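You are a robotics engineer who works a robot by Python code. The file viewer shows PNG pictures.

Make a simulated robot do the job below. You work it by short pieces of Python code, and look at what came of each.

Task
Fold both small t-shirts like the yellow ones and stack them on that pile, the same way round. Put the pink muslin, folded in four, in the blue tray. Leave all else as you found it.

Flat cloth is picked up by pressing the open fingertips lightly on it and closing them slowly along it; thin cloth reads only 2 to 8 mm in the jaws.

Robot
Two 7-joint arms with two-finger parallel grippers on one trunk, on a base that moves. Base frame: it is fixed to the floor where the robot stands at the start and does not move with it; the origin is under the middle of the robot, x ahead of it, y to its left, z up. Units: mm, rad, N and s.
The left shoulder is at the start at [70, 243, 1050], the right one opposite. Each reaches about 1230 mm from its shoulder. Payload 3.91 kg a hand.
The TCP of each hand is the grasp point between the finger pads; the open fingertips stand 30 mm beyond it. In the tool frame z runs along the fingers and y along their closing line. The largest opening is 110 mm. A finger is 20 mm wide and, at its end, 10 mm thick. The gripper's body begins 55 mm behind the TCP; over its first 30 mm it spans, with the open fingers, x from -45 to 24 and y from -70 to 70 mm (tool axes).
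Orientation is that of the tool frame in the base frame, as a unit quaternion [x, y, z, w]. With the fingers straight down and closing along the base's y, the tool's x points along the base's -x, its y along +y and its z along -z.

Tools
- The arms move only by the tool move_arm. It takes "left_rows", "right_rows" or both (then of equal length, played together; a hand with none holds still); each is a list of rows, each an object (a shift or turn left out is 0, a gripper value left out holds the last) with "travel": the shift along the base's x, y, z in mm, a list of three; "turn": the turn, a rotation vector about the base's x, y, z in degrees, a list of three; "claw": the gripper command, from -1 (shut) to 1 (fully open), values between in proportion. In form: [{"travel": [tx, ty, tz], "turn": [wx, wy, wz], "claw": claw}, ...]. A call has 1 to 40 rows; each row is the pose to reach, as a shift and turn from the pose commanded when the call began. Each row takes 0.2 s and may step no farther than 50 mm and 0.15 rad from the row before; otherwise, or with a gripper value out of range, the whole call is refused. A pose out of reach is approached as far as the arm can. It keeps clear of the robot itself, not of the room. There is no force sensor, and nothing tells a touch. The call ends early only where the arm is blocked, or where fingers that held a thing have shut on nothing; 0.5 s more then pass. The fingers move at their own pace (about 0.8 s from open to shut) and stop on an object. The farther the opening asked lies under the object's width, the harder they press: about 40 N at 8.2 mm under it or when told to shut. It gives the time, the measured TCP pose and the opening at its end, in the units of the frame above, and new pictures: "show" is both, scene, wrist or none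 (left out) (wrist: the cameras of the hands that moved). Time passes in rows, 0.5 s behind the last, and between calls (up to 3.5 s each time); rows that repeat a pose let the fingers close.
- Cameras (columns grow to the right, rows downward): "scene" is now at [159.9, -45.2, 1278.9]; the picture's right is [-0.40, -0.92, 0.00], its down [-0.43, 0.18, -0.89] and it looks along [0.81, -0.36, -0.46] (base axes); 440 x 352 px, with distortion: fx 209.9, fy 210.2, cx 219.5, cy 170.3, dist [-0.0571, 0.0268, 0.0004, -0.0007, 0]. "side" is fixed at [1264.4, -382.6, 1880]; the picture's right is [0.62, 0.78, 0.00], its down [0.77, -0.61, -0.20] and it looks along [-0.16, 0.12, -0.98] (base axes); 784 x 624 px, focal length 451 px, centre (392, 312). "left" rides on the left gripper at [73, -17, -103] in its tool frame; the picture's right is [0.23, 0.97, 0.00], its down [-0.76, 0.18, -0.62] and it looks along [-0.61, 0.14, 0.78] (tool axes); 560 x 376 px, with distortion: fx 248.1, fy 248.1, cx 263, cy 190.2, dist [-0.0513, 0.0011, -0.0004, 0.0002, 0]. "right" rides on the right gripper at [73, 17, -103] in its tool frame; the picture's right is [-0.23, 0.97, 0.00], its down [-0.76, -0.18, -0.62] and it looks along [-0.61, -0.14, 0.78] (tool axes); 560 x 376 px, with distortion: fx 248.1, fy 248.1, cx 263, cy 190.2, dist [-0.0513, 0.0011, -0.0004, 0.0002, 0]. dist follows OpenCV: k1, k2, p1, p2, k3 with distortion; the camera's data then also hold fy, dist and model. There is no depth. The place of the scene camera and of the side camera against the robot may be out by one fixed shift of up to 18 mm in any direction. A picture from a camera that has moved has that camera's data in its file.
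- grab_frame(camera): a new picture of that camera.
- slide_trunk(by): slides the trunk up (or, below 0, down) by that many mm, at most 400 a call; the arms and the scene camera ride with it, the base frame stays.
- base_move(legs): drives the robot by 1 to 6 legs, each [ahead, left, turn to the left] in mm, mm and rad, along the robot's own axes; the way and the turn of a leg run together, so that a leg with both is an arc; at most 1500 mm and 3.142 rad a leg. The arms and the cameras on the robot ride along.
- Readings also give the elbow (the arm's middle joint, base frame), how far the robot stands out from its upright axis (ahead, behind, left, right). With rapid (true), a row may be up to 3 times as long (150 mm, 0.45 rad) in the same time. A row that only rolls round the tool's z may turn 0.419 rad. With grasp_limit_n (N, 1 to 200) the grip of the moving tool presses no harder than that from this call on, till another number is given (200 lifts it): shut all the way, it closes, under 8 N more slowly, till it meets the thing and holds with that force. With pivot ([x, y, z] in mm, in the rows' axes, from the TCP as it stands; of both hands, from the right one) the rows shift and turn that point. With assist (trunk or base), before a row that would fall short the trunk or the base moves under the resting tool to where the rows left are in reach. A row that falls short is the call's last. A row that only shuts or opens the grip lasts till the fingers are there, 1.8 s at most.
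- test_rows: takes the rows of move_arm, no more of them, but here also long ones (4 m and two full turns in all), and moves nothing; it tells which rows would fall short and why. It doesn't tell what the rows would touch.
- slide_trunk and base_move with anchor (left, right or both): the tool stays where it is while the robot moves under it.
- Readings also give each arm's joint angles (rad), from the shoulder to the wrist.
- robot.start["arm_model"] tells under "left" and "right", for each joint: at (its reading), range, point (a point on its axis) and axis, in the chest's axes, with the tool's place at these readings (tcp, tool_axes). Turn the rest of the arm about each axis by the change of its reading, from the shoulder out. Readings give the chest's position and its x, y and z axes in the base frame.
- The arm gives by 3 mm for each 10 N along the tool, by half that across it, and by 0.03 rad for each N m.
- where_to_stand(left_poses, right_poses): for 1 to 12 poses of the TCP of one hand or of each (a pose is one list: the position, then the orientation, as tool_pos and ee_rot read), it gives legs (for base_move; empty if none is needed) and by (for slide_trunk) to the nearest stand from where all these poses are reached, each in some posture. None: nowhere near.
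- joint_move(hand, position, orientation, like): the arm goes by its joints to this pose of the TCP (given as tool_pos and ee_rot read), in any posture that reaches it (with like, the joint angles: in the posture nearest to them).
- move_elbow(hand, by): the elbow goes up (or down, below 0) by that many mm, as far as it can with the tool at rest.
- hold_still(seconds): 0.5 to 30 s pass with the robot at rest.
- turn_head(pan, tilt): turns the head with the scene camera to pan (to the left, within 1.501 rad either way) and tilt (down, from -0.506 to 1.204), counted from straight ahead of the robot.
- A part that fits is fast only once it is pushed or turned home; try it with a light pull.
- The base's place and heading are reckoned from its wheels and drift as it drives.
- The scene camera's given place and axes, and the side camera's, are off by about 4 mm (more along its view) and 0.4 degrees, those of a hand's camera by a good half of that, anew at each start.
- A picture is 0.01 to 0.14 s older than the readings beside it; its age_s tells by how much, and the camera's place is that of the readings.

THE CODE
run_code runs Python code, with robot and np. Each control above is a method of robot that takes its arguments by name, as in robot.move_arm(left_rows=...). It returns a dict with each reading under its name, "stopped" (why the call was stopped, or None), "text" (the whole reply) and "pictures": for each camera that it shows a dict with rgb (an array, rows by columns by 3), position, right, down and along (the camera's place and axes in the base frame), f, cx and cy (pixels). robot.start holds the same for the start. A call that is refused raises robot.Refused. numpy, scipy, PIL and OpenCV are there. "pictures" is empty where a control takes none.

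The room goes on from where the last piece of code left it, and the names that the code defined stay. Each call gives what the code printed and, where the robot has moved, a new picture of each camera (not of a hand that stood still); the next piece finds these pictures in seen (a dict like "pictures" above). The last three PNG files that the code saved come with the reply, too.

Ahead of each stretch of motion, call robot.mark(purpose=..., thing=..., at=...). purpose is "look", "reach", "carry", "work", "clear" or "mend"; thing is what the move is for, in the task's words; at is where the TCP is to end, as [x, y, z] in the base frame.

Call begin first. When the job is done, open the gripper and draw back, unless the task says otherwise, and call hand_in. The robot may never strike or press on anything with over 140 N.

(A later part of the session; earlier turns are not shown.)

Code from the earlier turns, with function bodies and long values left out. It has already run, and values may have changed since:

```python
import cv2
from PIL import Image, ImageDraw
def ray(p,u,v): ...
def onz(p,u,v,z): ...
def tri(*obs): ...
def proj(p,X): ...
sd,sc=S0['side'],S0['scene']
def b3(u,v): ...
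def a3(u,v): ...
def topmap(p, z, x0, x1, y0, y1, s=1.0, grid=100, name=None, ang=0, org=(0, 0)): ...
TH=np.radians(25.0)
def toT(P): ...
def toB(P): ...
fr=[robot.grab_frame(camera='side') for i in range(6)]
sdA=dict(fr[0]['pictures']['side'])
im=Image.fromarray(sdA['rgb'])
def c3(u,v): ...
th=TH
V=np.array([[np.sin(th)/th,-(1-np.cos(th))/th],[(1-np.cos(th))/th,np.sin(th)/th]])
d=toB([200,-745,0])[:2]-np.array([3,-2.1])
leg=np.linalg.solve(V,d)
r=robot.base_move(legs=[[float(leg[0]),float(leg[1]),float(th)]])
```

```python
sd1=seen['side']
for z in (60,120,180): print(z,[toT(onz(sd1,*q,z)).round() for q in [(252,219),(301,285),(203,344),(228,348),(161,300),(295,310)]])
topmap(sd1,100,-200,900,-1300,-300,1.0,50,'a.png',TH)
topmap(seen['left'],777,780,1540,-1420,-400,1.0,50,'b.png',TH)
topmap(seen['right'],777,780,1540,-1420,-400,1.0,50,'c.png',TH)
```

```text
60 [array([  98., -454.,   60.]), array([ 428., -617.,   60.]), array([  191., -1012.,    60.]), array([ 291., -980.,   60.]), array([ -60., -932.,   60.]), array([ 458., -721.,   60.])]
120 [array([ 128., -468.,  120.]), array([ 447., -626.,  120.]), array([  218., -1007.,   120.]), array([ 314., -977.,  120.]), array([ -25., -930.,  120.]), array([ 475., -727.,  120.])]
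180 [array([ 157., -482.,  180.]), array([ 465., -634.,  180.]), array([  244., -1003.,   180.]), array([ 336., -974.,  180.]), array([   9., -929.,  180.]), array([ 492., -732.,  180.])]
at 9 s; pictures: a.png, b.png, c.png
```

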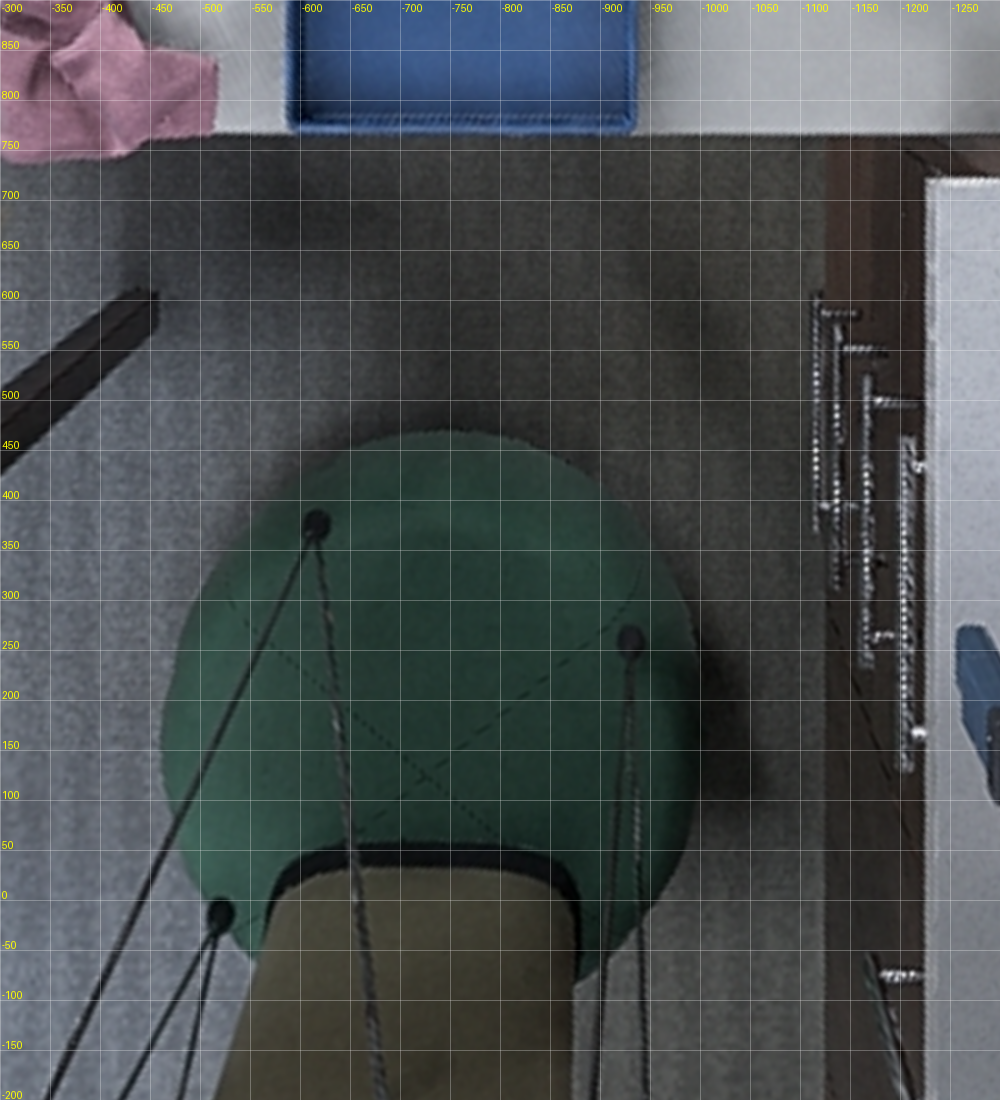

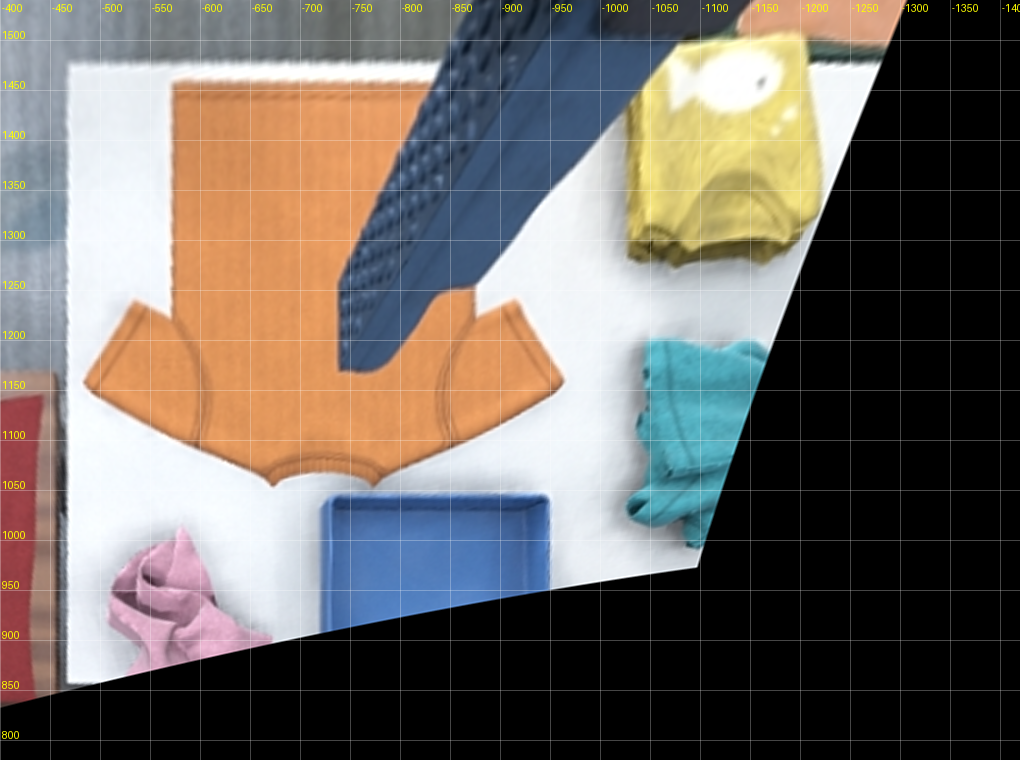

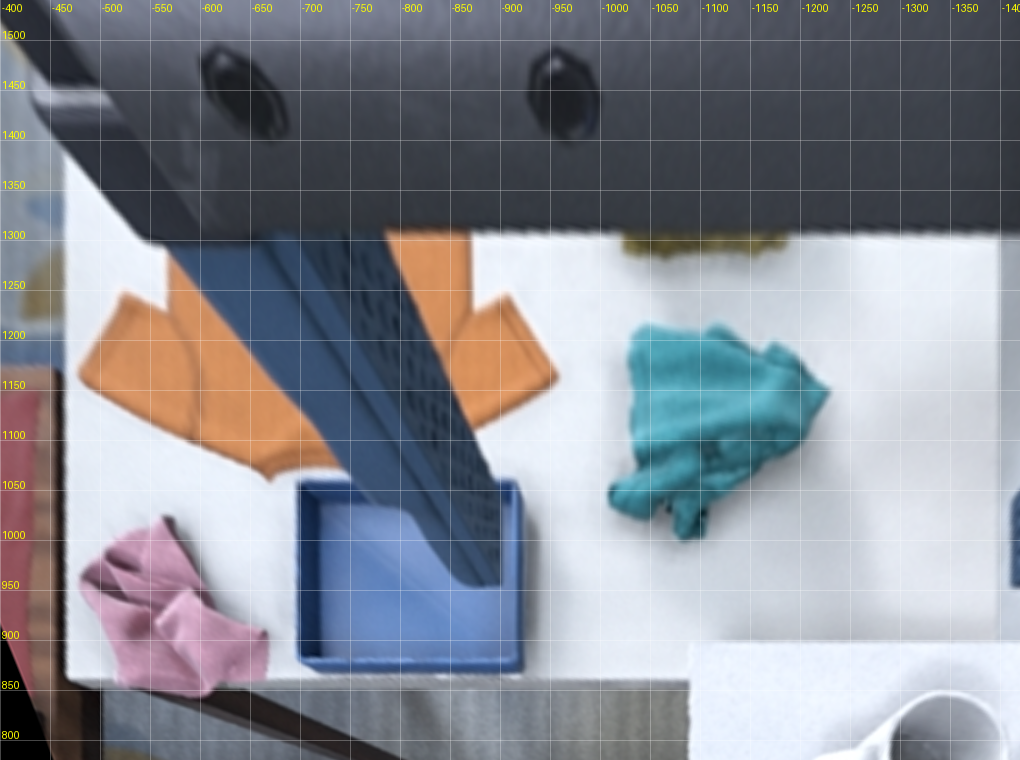

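```python
robot.mark(purpose='reach',thing='orange t-shirt (stand before the table)',at=toB([1340,-550,1290]).round().tolist())
r=robot.base_move(legs=[[400,-14,0.002]])
print(r['text'])
print(toT([*r['robot x, y, heading'][:2],0]))
robot.mark(purpose='look',thing='the table with the t-shirts',at=r['left_tool_pos'])
r=robot.turn_head(pan=-0.1,tilt=1.05)
print(r['text'])
```

```text
time_s: 13.3
left_tool_pos: [1428.7, 79.1, 1289.6]
left_ee_rot: [-0.227, 0.974, 0.002, -0.001]
left_finger_gap: 110.2
left_joint angles: [1.709, 0.836, -1.489, 1.862, 1.705, -1.717, 1.04]
left_elbow: [984.0, 315.0, 1408.0]
right_tool_pos: [1486.3, -511.7, 1281.8]
right_ee_rot: [-0.226, 0.974, 0.001, -0.001]
right_finger_gap: 110.2
right_joint angles: [1.796, 1.288, -1.524, 2.318, 1.792, -1.716, 1.047]
right_elbow: [1405.0, -1006.0, 1395.0]
trunk travel left (down, up): [-797.0, 143.0]
robot x, y, heading: [847.9, -440.5, 0.456]
stands out: [810.0, 270.0, 700.0, 840.0]
chest position: [860.1, -437.3, 1350.9]
chest axes: [[0.8977, 0.4404, -0.0094], [-0.4404, 0.8978, 0.001], [0.0089, 0.0033, 1.0]]
head pan, tilt: [-0.415, 0.475]
[ 582.29502833 -757.56660432    0.        ]
time_s: 14.7
left_tool_pos: [1428.5, 78.7, 1289.8]
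left_ee_rot: [-0.227, 0.974, 0.002, -0.001]
left_finger_gap: 110.2
left_joint angles: [1.707, 0.836, -1.491, 1.859, 1.705, -1.717, 1.038]
left_elbow: [985.0, 315.0, 1408.0]
right_tool_pos: [1486.0, -512.1, 1281.8]
right_ee_rot: [-0.226, 0.974, 0.001, -0.001]
right_finger_gap: 110.2
right_joint angles: [1.796, 1.286, -1.524, 2.314, 1.792, -1.716, 1.045]
right_elbow: [1405.0, -1005.0, 1395.0]
trunk travel left (down, up): [-797.0, 143.0]
robot x, y, heading: [847.7, -440.7, 0.456]
stands out: [810.0, 270.0, 700.0, 840.0]
chest position: [858.7, -438.2, 1350.9]
chest axes: [[0.8978, 0.4404, -0.0084], [-0.4404, 0.8978, 0.0011], [0.0081, 0.0027, 1.0]]
head pan, tilt: [-0.098, 1.049]
at 15 s; pictures: scene, right, left, side
```

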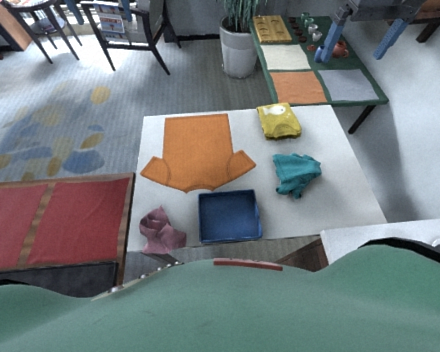

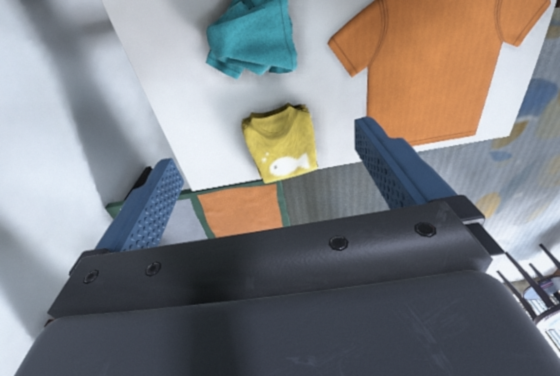

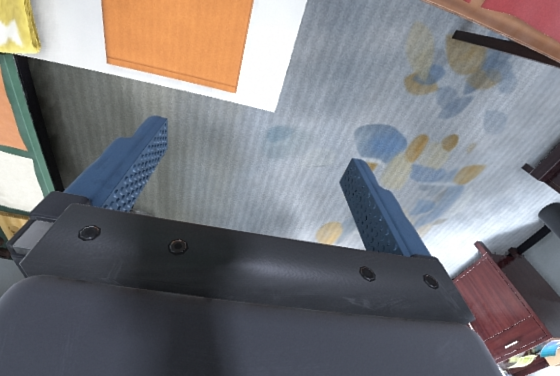

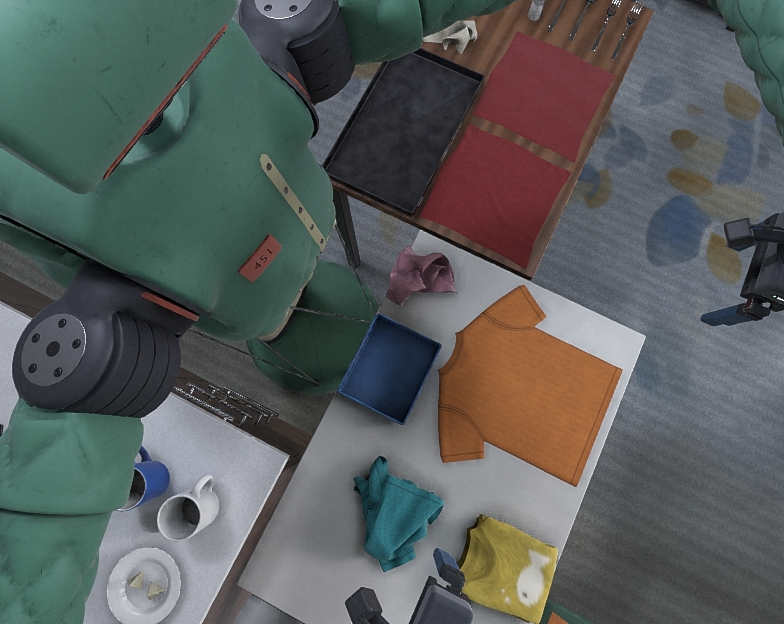

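```python
def avg(cam,n=5):
    fr=[robot.grab_frame(camera=cam)['pictures'][cam] for i in range(n)]
    p=dict(fr[-1]); p['rgb']=np.mean([f['rgb'] for f in fr],0).round().astype(np.uint8); return p
P2={c:avg(c) for c in ('left','right','scene','side')}
P1={'left':seen['left'],'right':seen['right']}
def crop(p,box,k,name=None):
    im=Image.fromarray(p['rgb']).crop(box).resize(((box[2]-box[0])*k,(box[3]-box[1])*k),Image.BICUBIC)
    if name: im.save(name)
    return im
topmap(P2['left'],777,780,1540,-1420,-400,1.2,50,'a.png',TH)
topmap(P2['right'],777,780,1540,-1420,-400,1.2,50,'b.png',TH)
topmap(P2['scene'],777,780,1540,-1420,-400,1.2,50,'c.png',TH)
```

```text
at 15 s; pictures: a.png, b.png, c.png
```

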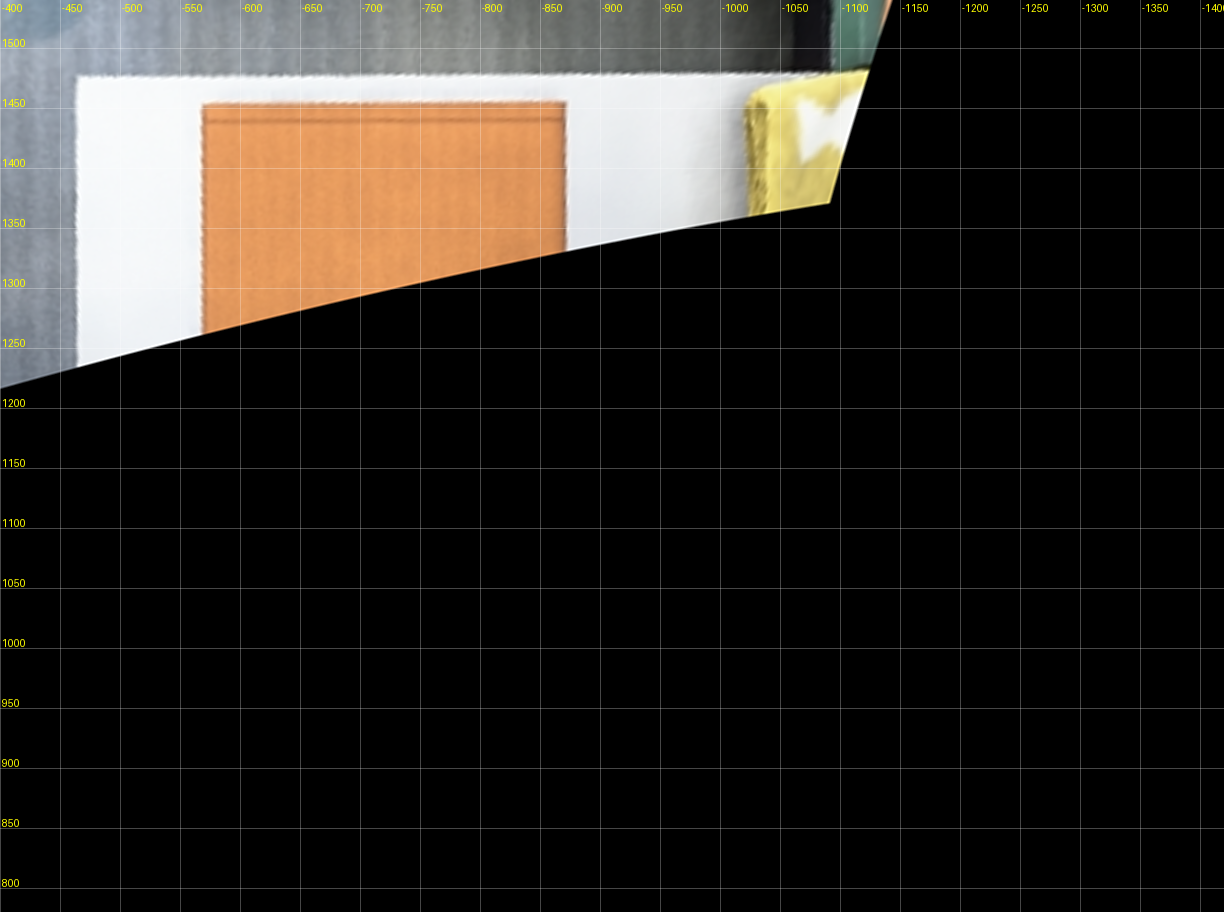

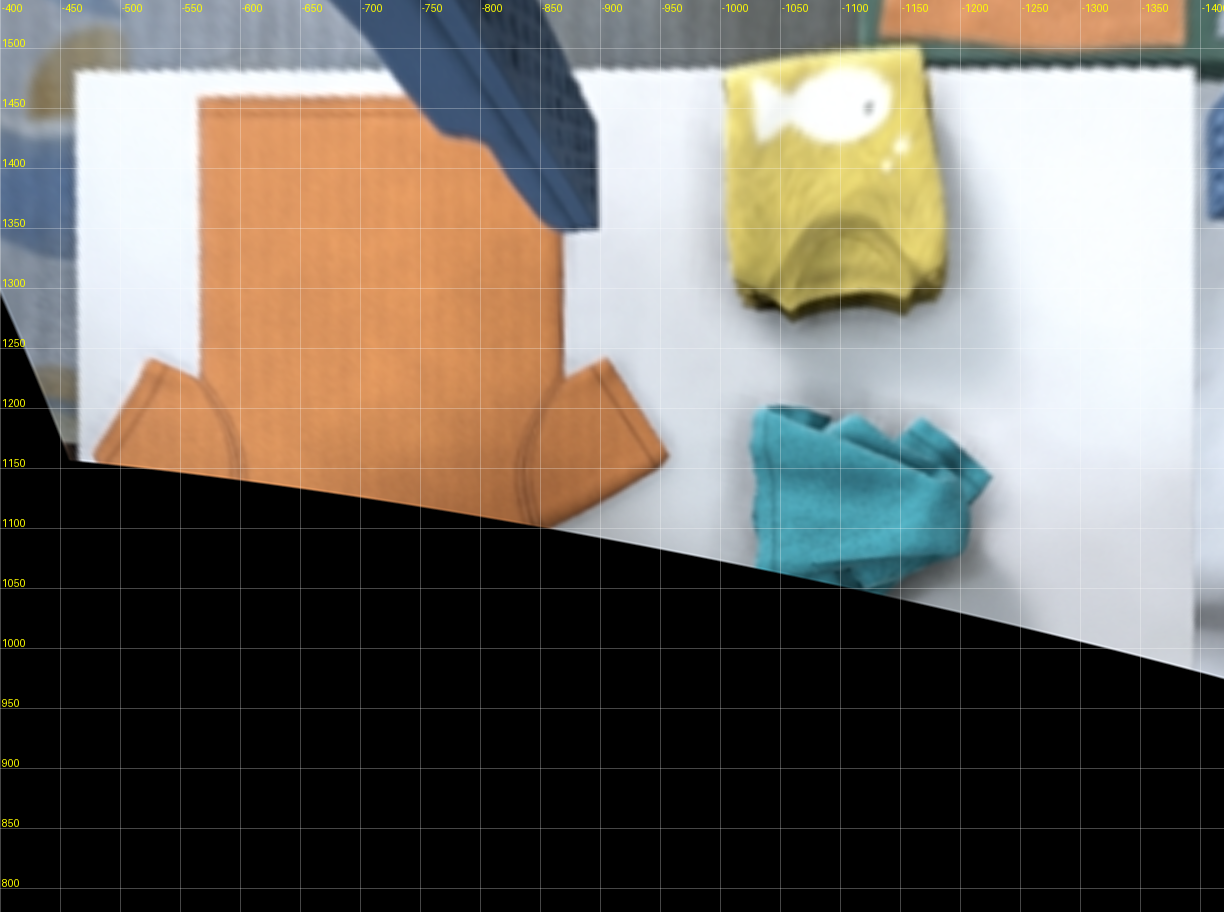

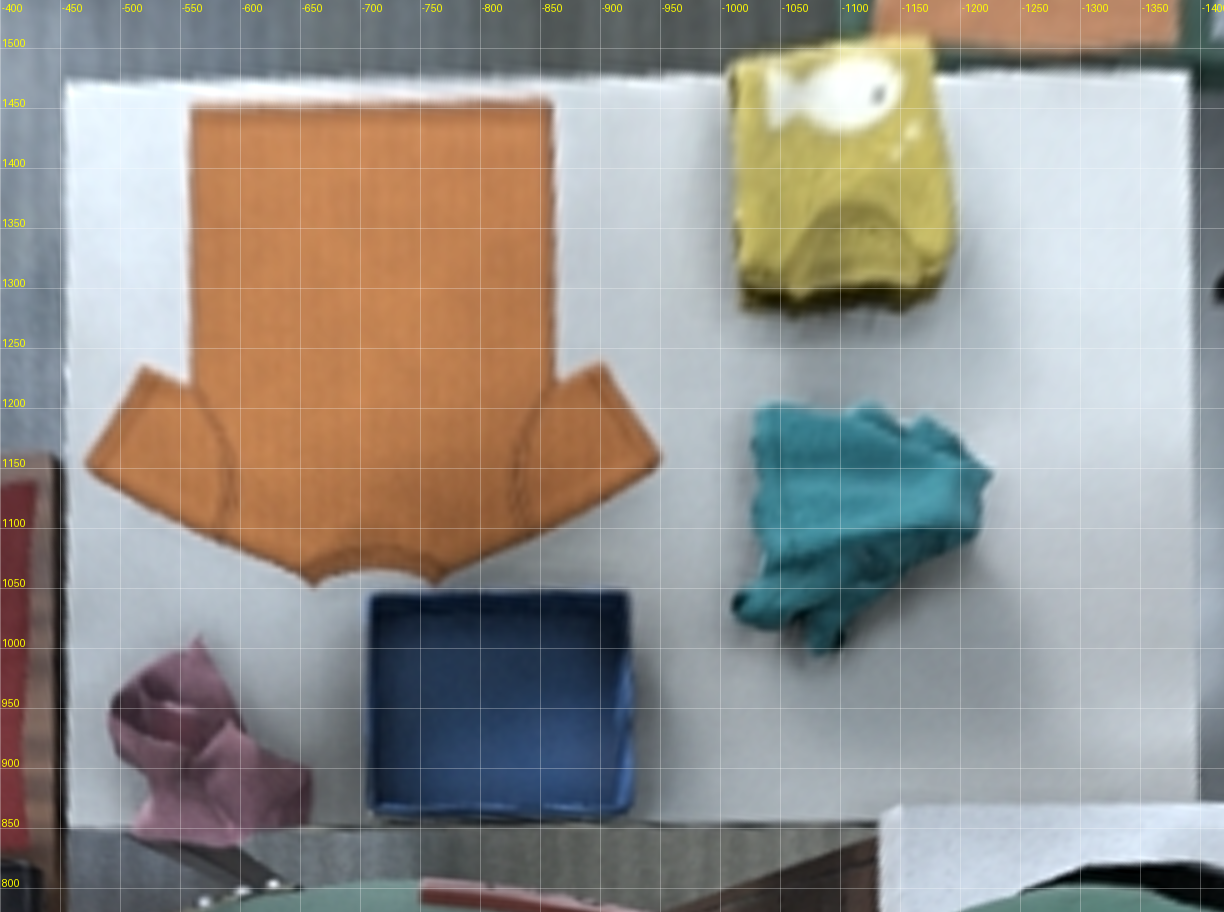

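```python
from scipy.spatial.transform import Rotation as Rot
from scipy.interpolate import PchipInterpolator
ZT=777.0
RT=Rot.from_euler('z',TH); R0=Rot.from_quat([0,1,0,0])
# state of a hand: [x', y', h of fingertip over the table, yaw deg, lean x deg, lean y deg, opening mm]
def s2pose(s):
    R=RT*Rot.from_rotvec(np.radians([-s[5],s[4],0]))*Rot.from_euler('z',s[3],degrees=True)*R0
    tip=toB([s[0],s[1],s[2]+ZT]); return tip-30*R.apply([0,0,1]),R
def pose2s(p,q,gap,yaw0=0):
    R=Rot.from_quat(q); tip=toT(np.array(p)+30*R.apply([0,0,1])); Rt=RT.inv()*R
    up=-Rt.apply([0,0,1]); a=np.degrees(np.arccos(np.clip(up[2],-1,1))); n=np.hypot(up[0],up[1])
    l=up[:2]/n*a if n>1e-9 else np.zeros(2)
    Ry=Rot.from_rotvec(np.radians([-l[1],l[0],0])).inv()*Rt*R0.inv()
    yaw=np.degrees(Ry.as_rotvec()[2]); yaw=yaw0+(yaw-yaw0+180)%360-180
    return np.array([tip[0],tip[1],tip[2]-ZT,yaw,l[0],l[1],gap])
def meas(r,h): return pose2s(r[h+'_tool_pos'],r[h+'_ee_rot'],r[h+'_finger_gap'],CUR[h][3] if h in CUR else 0)
CUR={}
for h in ('left','right'): CUR[h]=meas(r,h); CUR[h][6]=110
LAST=r
def W(base,**k):
    s=np.array(base,float).copy()
    for i,n in enumerate(['x','y','h','yaw','lx','ly','o']):
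        if n in k: s[i]=k[n]
        if 'd'+n in k: s[i]+=k['d'+n]
    return s
def stepsize(a,b):
    pa,Ra=s2pose(a); pb,Rb=s2pose(b); return np.linalg.norm(pa-pb),(Rb*Ra.inv()).magnitude()
def plan(L=None,R=None,v=38,n=None,start=None):
    start=start or CUR
    K={h:[start[h]]+[np.array(w,float) for w in ws] for h,ws in (('left',L),('right',R)) if ws is not None}
    m=len(next(iter(K.values())))-1
    vs=v if hasattr(v,'__len__') else [v]*m
    ns=[]
    for i in range(m):
        k=1
        for h in K:
            d,a=stepsize(K[h][i],K[h][i+1]); a=max(a,np.radians(abs(K[h][i][3]-K[h][i+1][3])))
            k=max(k,int(np.ceil(max(d/vs[i],a/0.12)-1e-6)))
        if n is not None and n[i]: k=n[i]
        ns.append(k)
    for it in range(60):
        t=np.r_[0,np.cumsum(ns)]
        out={h:(PchipInterpolator(t,np.array(K[h]))(np.arange(t[-1]+1)) if m>1 else np.array([K[h][0]+(K[h][1]-K[h][0])*(0.6*u+0.4*(3*u*u-2*u**3)) for u in np.linspace(0,1,t[-1]+1)])) for h in K}
        bad=None
        for h in K:
            for j in range(t[-1]):
                d,a=stepsize(out[h][j],out[h][j+1])
                if d>49 or a>0.147: bad=np.searchsorted(t,j,side='right')-1
        if bad is None: break
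        ns[bad]+=1
    return {h:out[h][1:] for h in out}
def mkrows(tr,start=None):
    start=start or CUR; a={}
    for h,S in tr.items():
        p0,Rr=s2pose(start[h]); rows=[]
        for s in S:
            p,R=s2pose(s)
            rows.append({'travel':[round(float(x),2) for x in p-p0],'turn':[round(float(x),3) for x in np.degrees((R*Rr.inv()).as_rotvec())],'claw':float(np.clip(s[6]/55-1,-1,1))})
        a[h+'_rows']=rows
    return a
def cat(*trs):
    return {h:np.vstack([t[h] for t in trs]) for h in trs[0]}
def ends(tr): 
    e=dict(CUR); e.update({h:tr[h][-1] for h in tr}); return e
def report(r):
    for h in ('left','right'):
        print(h,'cmd',np.round(CUR[h],1),'meas',np.round(meas(r,h),1),'elbow',toT(r[h+'_elbow']).round(),'q',np.round(r[h+'_joint angles'],2))
    print('t',r['time_s'],'stopped',r['stopped'],'chest',toT(r['chest position']).round())
def run(tr,quiet=False,**kw):
    global LAST
    N=len(next(iter(tr.values())))
    for i in range(0,N,40):
        part={h:S[i:i+40] for h,S in tr.items()}
        r=robot.move_arm(**mkrows(part),**kw); LAST=r
        if r['stopped']:
            print('STOPPED',r['text'])
            for h in part:
                o=part[h][-1][6]; CUR[h]=meas(r,h); CUR[h][6]=o
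            report(r); return r
        for h in part: CUR[h]=part[h][-1].copy()
    if not quiet: report(r)
    return r
def test(tr,every=1):
    N=len(next(iter(tr.values()))); idx=list(range(every-1,N,every))
    if idx[-1]!=N-1: idx.append(N-1)
    if len(idx)>40: idx=[int(round(x)) for x in np.linspace(0,N-1,40)]
    t=robot.test_rows(**mkrows({h:S[idx] for h,S in tr.items()})); print(N,'rows:',t['text']); return t
def mark(purpose,thing,s): robot.mark(purpose=purpose,thing=thing,at=[round(float(x)) for x in s2pose(s)[0]])
report(r)
L1=[1186,-503,60,0,0,0,45]; R1=[1443,-582,60,0,0,0,45]
tr=plan(L=[[1230,-470,230,0,0,0,70],L1],R=[[1400,-720,230,0,0,0,70],R1])
test(tr)
tr2=plan(L=[W(L1,h=0),W(L1,y=-635,h=110),W(L1,y=-760,h=10)],R=[W(R1,h=0),W(R1,y=-635,h=40),W(R1,y=-675,h=10)],start=ends(tr))
test(cat(tr,tr2))
```

```text
left cmd [ 1.3279e+03 -5.3230e+02  4.8280e+02  1.2000e+00  1.0000e-01 -2.0000e-01
  1.1000e+02] meas [ 1.3279e+03 -5.3230e+02  4.8280e+02  1.2000e+00  1.0000e-01 -2.0000e-01
  1.1020e+02] elbow [1026. -131. 1408.] q [ 1.71  0.84 -1.49  1.86  1.7  -1.72  1.04]
right cmd [ 1.1303e+03 -1.0921e+03  4.7480e+02  1.1000e+00  1.0000e-01 -1.0000e-01
  1.1000e+02] meas [ 1.1303e+03 -1.0921e+03  4.7480e+02  1.1000e+00  1.0000e-01 -1.0000e-01
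  1.1020e+02] elbow [  849. -1505.  1395.] q [ 1.8   1.29 -1.52  2.31  1.79 -1.72  1.04]
t 14.7 stopped None chest [ 593. -760. 1351.]
20 rows: every row is in reach
32 rows: every row is in reach
at 15 s; pictures: scene, side
```

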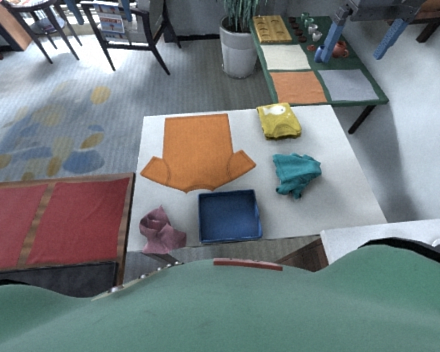

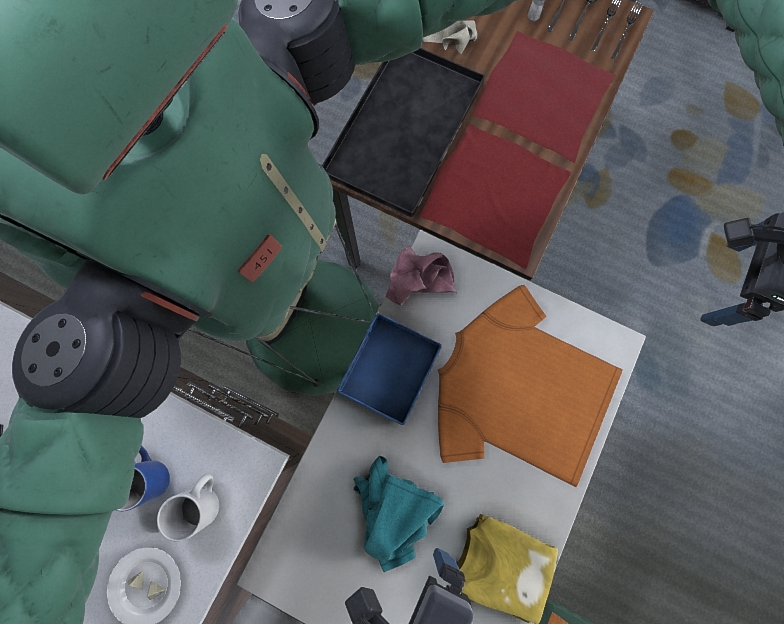

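```python
np.set_printoptions(suppress=True,linewidth=170,precision=2)
L1=[1176,-505,55,0,0,0,45]; R1=[1441,-586,55,0,0,0,45]
tr=plan(L=[[1220,-490,230,0,0,0,70],L1],R=[[1380,-730,230,0,0,0,70],R1],v=40)
mark('reach','orange t-shirt, left sleeve and hem corner',L1)
r=run(tr)
```

```text
left cmd [1176. -505.   55.    0.    0.    0.   45.] meas [1175.3 -502.7   56.3   -0.     0.     0.2   45. ] elbow [ 953.  -84. 1228.] q [ 1.22  0.96 -1.76  2.07  1.14 -1.26  1.18]
right cmd [1441. -586.   55.    0.    0.    0.   45.] meas [1440.1 -583.8   56.1   -0.    -0.1    0.2   45. ] elbow [1179. -995. 1208.] q [ 1.31  0.08 -1.74  1.11  1.41 -1.28  1.1 ]
t 19.6 stopped None chest [ 596. -754. 1351.]
at 20 s; pictures: scene, right, left, side
```

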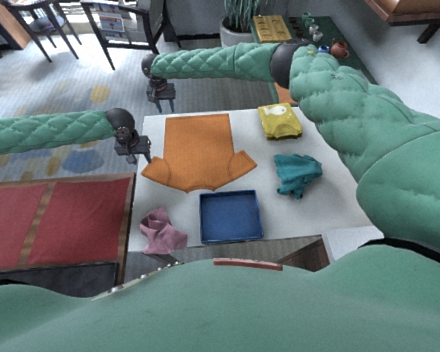

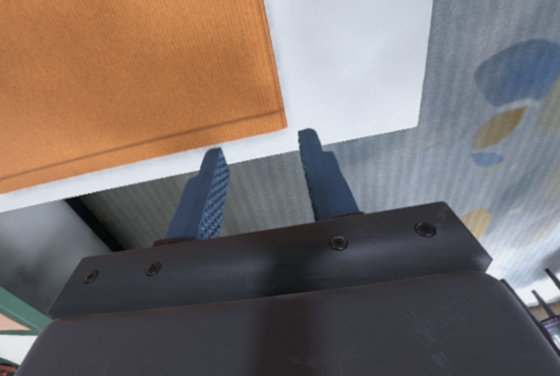

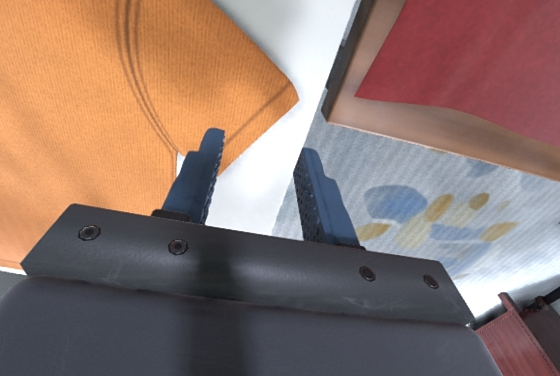

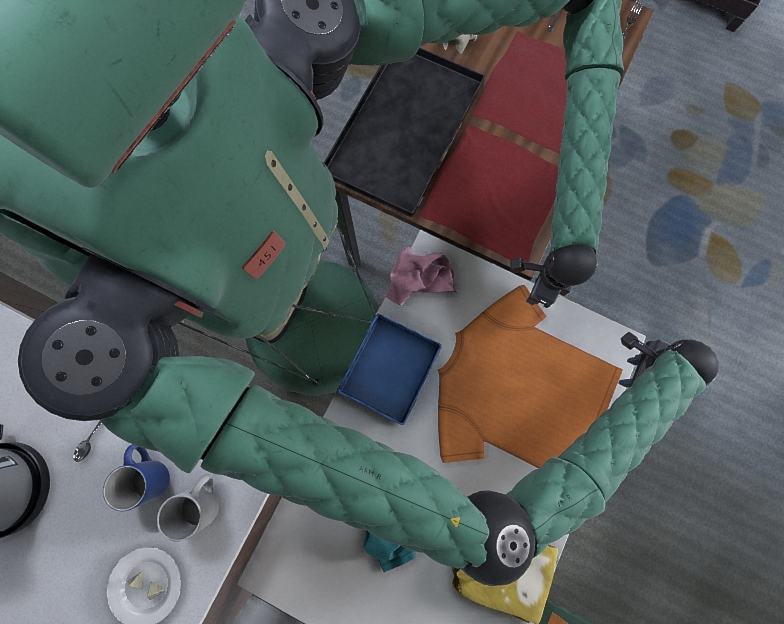

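```python
P3={c:avg(c,3) for c in ('left','right')}
def cornerpx(p,guessT,z=777,w=4):
    uv,_=proj(p,toB([guessT[0],guessT[1],z])); g=cv2.cvtColor(p['rgb'],cv2.COLOR_RGB2LAB).astype(np.float32)
    return uv[0]
def drawfing(im,s,box,sc,col=(0,255,0)):
    x0,x1,y0,y1=box; dr=ImageDraw.Draw(im); a=np.radians(s[3]); ex=np.array([np.cos(a),np.sin(a)]); ey=np.array([-np.sin(a),np.cos(a)])
    for sg in (1,-1):
        pts=[np.array(s[:2])+ex*i+ey*sg*(s[6]/2+j) for i,j in ((-10,0),(10,0),(10,10),(-10,10),(-10,0))]
        dr.line([((y1-q[1])*sc,(x1-q[0])*sc) for q in pts],fill=col,width=2)
def tm(p,box,sc,name=None,h=0,fing=(),grid=50):
    im=topmap(p,ZT+h,*box,sc,grid,None,TH)
    for s in fing: drawfing(im,s,box,sc)
    if name: im.save(name)
    return im
tm(P3['right'],(1330,1520,-700,-440),4,'a.png',fing=[meas(r,'right')],grid=20)
tm(P3['left'],(1080,1290,-700,-420),4,'b.png',fing=[meas(r,'left')],grid=20)
print(P3['right']['position'],seen['right']['position'])
print(toT(P2['left']['position']),toT(P2['right']['position']),toT(P3['right']['position']),toT(P3['left']['position']))
```

```text
[1478.    64.   965.4] [1478.    64.   965.4]
[1255.88 -551.53 1392.8 ] [ 1056.98 -1077.22  1384.4 ] [1366.57 -566.63  965.4 ] [1102.77 -519.75  966.5 ]
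at 20 s; pictures: a.png, b.png
```

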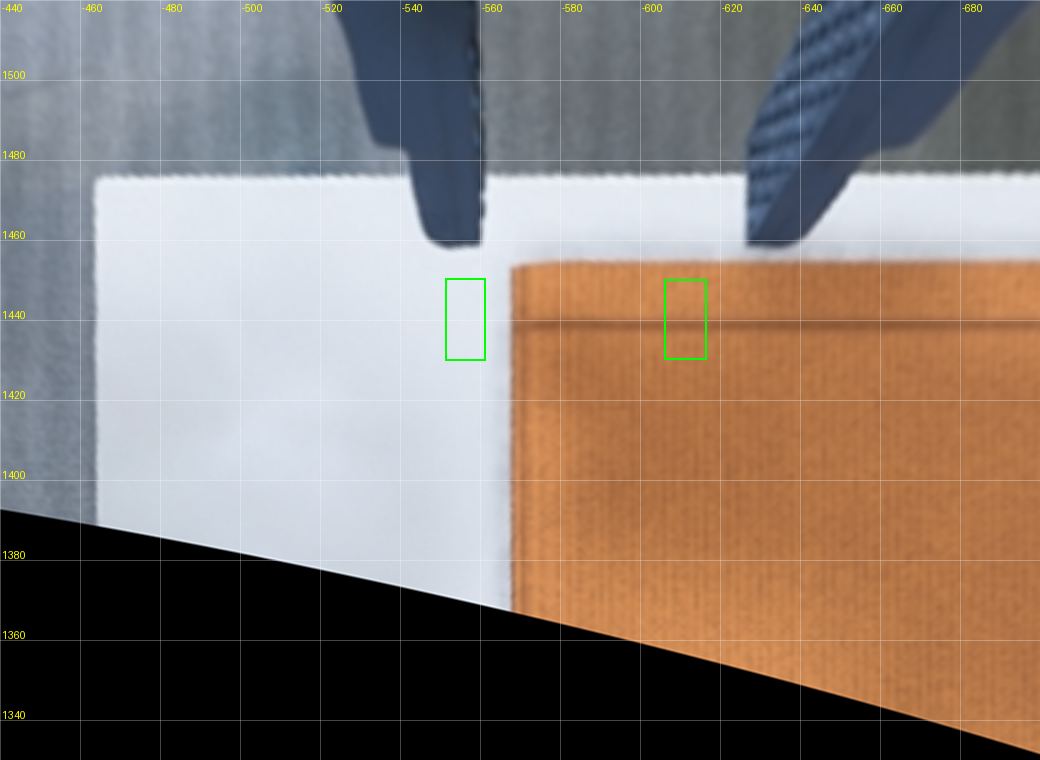

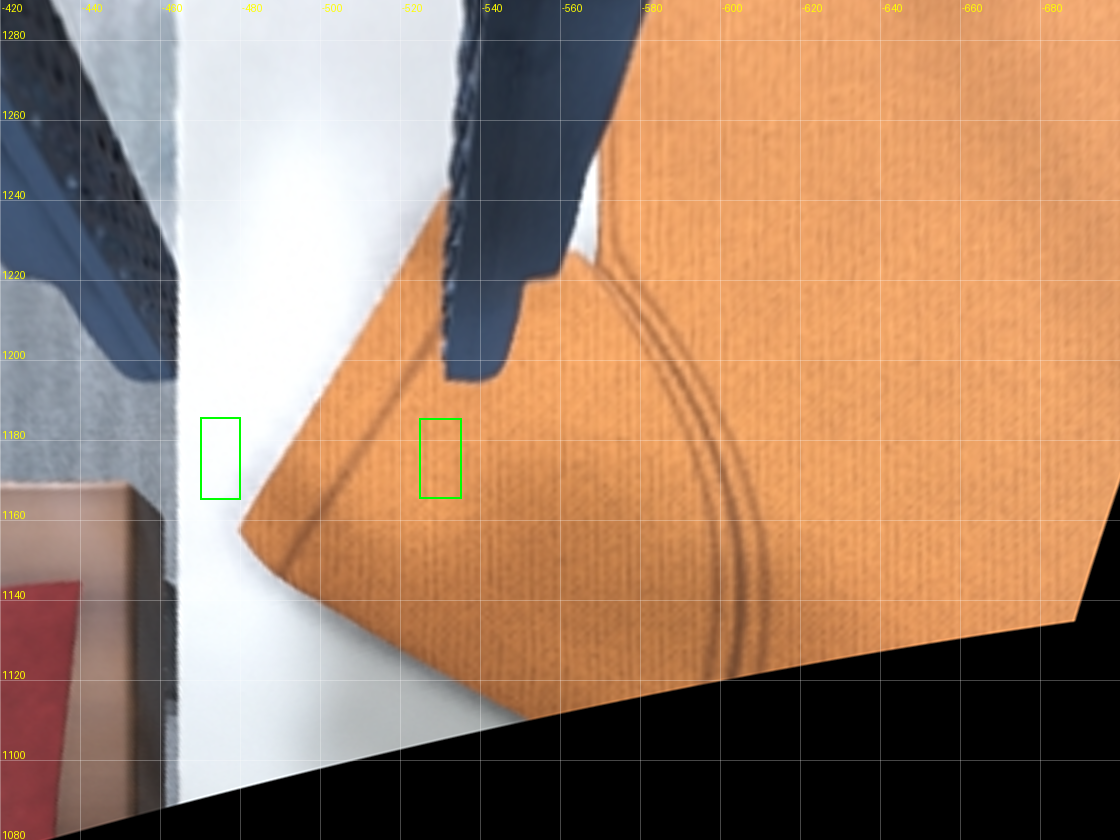

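```python
L2=[1168,-511,-1.5,0,0,0,36]; R2=[1441,-590,-1.5,0,0,0,33]
tr=plan(L=[W(L2,h=12),L2],R=[W(R2,h=12),R2],n=[2,2])
mark('reach','orange t-shirt, left sleeve and hem corner',L2)
r=run(tr)
```

```text
left cmd [1168.  -511.    -1.5    0.     0.     0.    36. ] meas [1167.3 -509.4    5.5   -0.     0.     0.1   36.4] elbow [ 959.  -97. 1204.] q [ 1.16  0.93 -1.79  2.02  1.07 -1.2   1.19]
right cmd [1441.  -590.    -1.5    0.     0.     0.    33. ] meas [1440.3 -588.9    5.2   -0.    -0.3    0.4   33.5] elbow [1169. -983. 1177.] q [ 1.25  0.05 -1.75  1.03  1.38 -1.24  1.06]
t 20.8 stopped None chest [ 592. -755. 1352.]
at 21 s; pictures: scene, right, left, side
```

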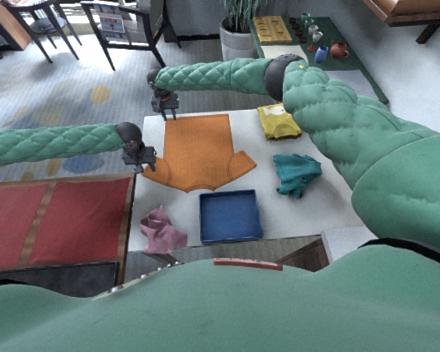

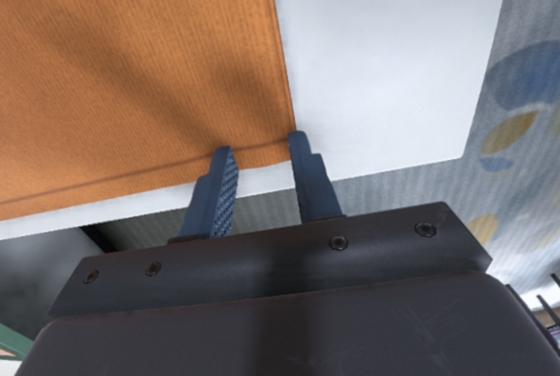

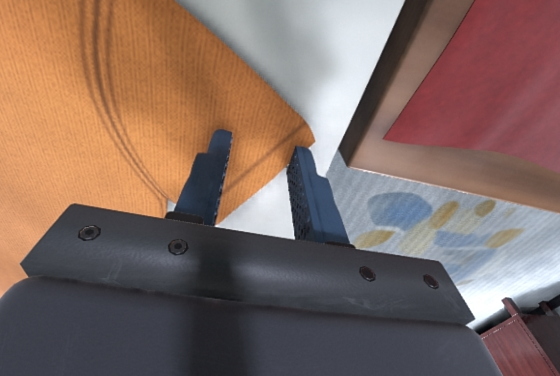

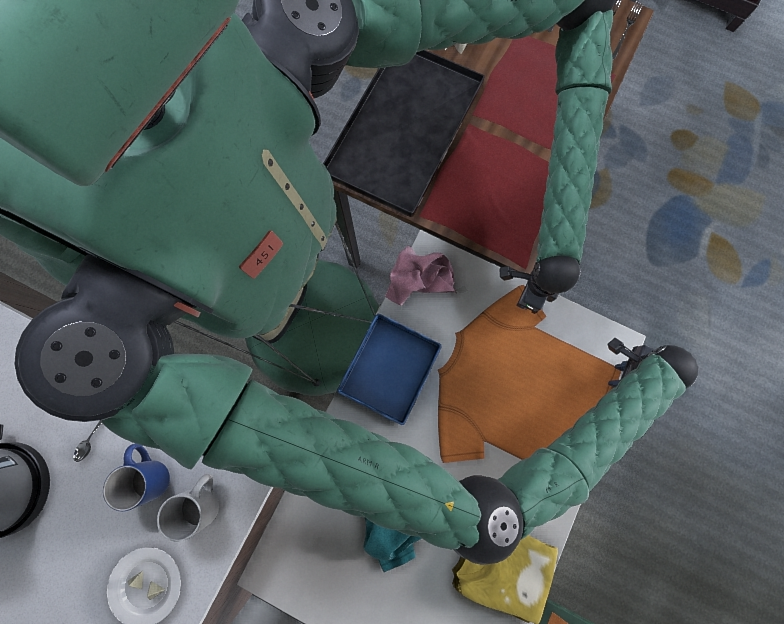

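```python
def closing(s,side=0,h=None,n=4,oend=6):
    # side: +1 keeps the finger on the tool's +y side in place, -1 the other one, 0 closes to the middle
    a=np.radians(s[3]); ey=np.array([-np.sin(a),np.cos(a)]); out=[]
    os_=list(np.linspace(s[6],13,n)[1:])+[0]
    for o in os_:
        q=np.array(s,float); q[:2]+=ey*side*(s[6]-max(o,oend))/2; q[6]=o
        if h is not None: q[2]=h
        out.append(q)
    out.append(out[-1].copy())
    return np.array(out)
mark('work','pinch the orange t-shirt at sleeve and hem',L2)
r=run({'left':closing(CUR['left'],-1,1.0),'right':closing(CUR['right'],-1,1.0)})
```

```text
left cmd [1168. -526.    1.    0.    0.    0.    0.] meas [1167.8 -523.5    5.6    0.1   -0.     0.4    2.9] elbow [ 967. -104. 1199.] q [ 1.16  0.91 -1.78  2.02  1.07 -1.21  1.22]
right cmd [1441.  -603.5    1.     0.     0.     0.     0. ] meas [1440.5 -600.7    5.4    0.2   -0.     0.4    5. ] elbow [1171. -995. 1182.] q [ 1.26  0.08 -1.77  1.06  1.39 -1.23  1.06]
t 22.2 stopped None chest [ 594. -754. 1351.]
at 22 s; pictures: scene, right, left, side
```

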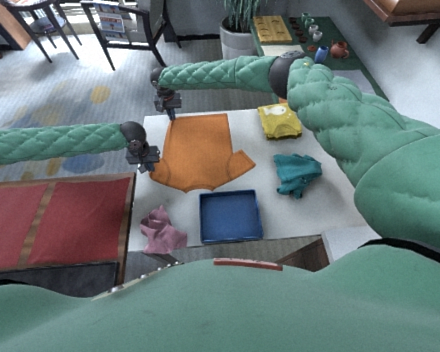

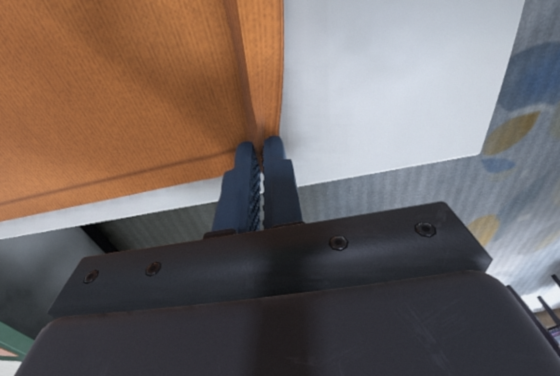

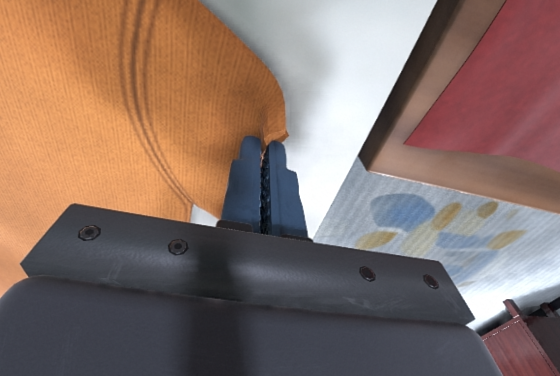

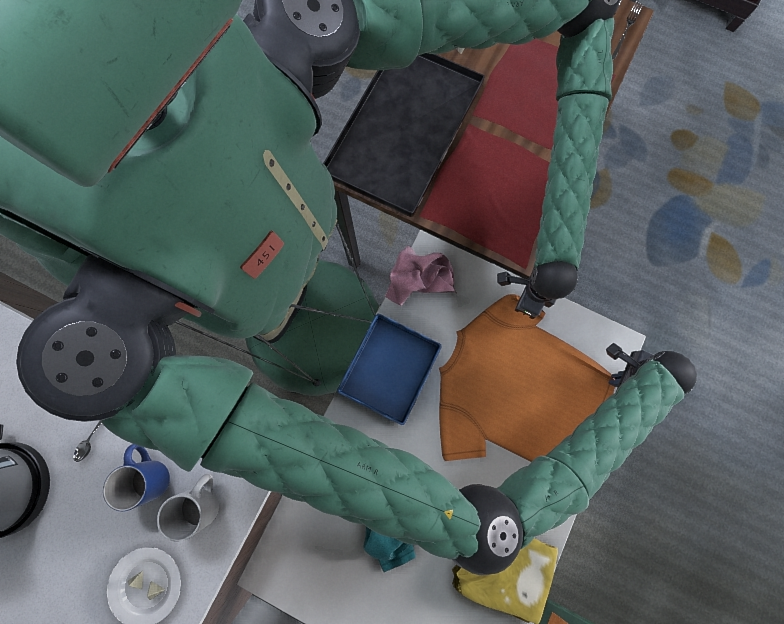

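```python
SOFF=toB([5.5,-9.5,0])
def side(n=4):
    p=avg('side',n); p['position']=np.array(p['position'])+SOFF; return p
BOX=(830,1520,-1260,-420)
ps=side(); tm(ps,BOX,1.5,'a.png')
pr=avg('right',2); pl=avg('left',2)
a=crop(pr,(160,20,380,240),3); b=crop(pl,(160,20,380,240),3)
def hcat(ims,name):
    im=Image.new('RGB',(sum(i.width for i in ims),max(i.height for i in ims))); x=0
    for i in ims: im.paste(i,(x,0)); x+=i.width
    im.save(name); return im
hcat([b,a],'b.png')
```

```text
at 22 s; pictures: a.png, b.png
```

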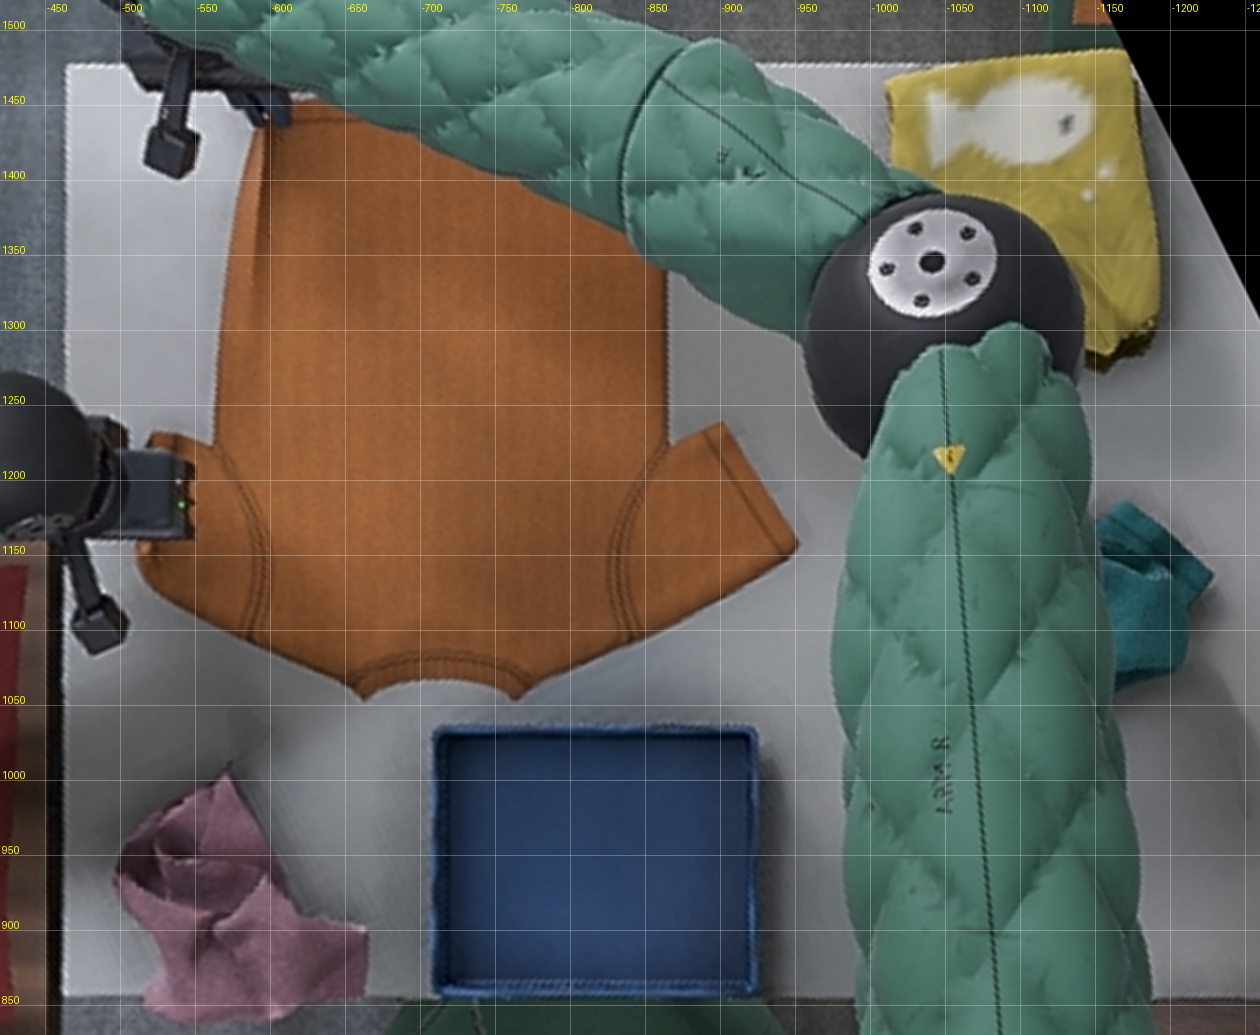

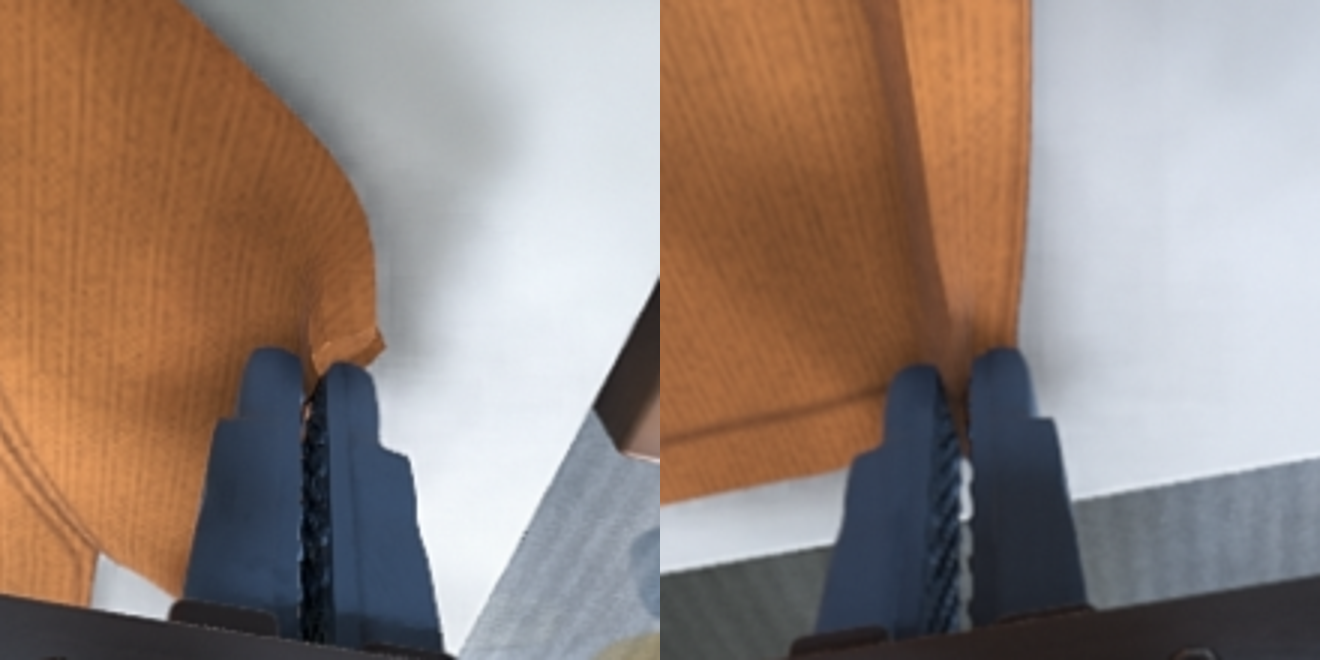

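```python
def arc(s0,s1,hpeak,n=10):
    s0=np.array(s0,float); s1=np.array(s1,float); out=[]
    for k in range(1,n+1):
        u=k/n; u=0.6*u+0.4*(3*u*u-2*u**3); a=np.pi*u; w=(1-np.cos(a))/2
        q=s0+(s1-s0)*w; q[3:6]=s0[3:6]+(s1[3:6]-s0[3:6])*u
        q[2]=s0[2]+(s1[2]-s0[2])*u+(hpeak-(s0[2]+s1[2])/2)*np.sin(a)
        out.append(q)
    return np.array(out)
Le=W(CUR['left'],y=-737,h=19,ly=-25); Re=W(CUR['right'],y=-663,h=17,ly=-30)
tr={'left':arc(W(CUR['left'],h=4),Le,95,11),'right':arc(W(CUR['right'],h=4),Re,36,11)}
mark('work','fold the left side of the orange t-shirt in',Le)
r=run(tr)
ps=side(); tm(ps,BOX,1.5,'a.png')
```

```text
left cmd [1168. -737.   19.    0.    0.  -25.    0.] meas [1166.4 -735.2   19.2   -0.1   -0.   -24.7    2.9] elbow [1128. -353. 1161.] q [ 1.22  0.35 -1.86  1.84  1.12 -1.71  1.58]
right cmd [1441. -663.   17.    0.    0.  -30.    0.] meas [1439.4 -661.5   18.8    0.1    0.1  -29.8    4.7] elbow [ 1127. -1148.  1129.] q [ 1.12  0.36 -1.54  1.27  1.56 -0.92  0.81]
t 25.6 stopped None chest [ 596. -759. 1350.]
at 26 s; pictures: scene, right, left, side, a.png
```

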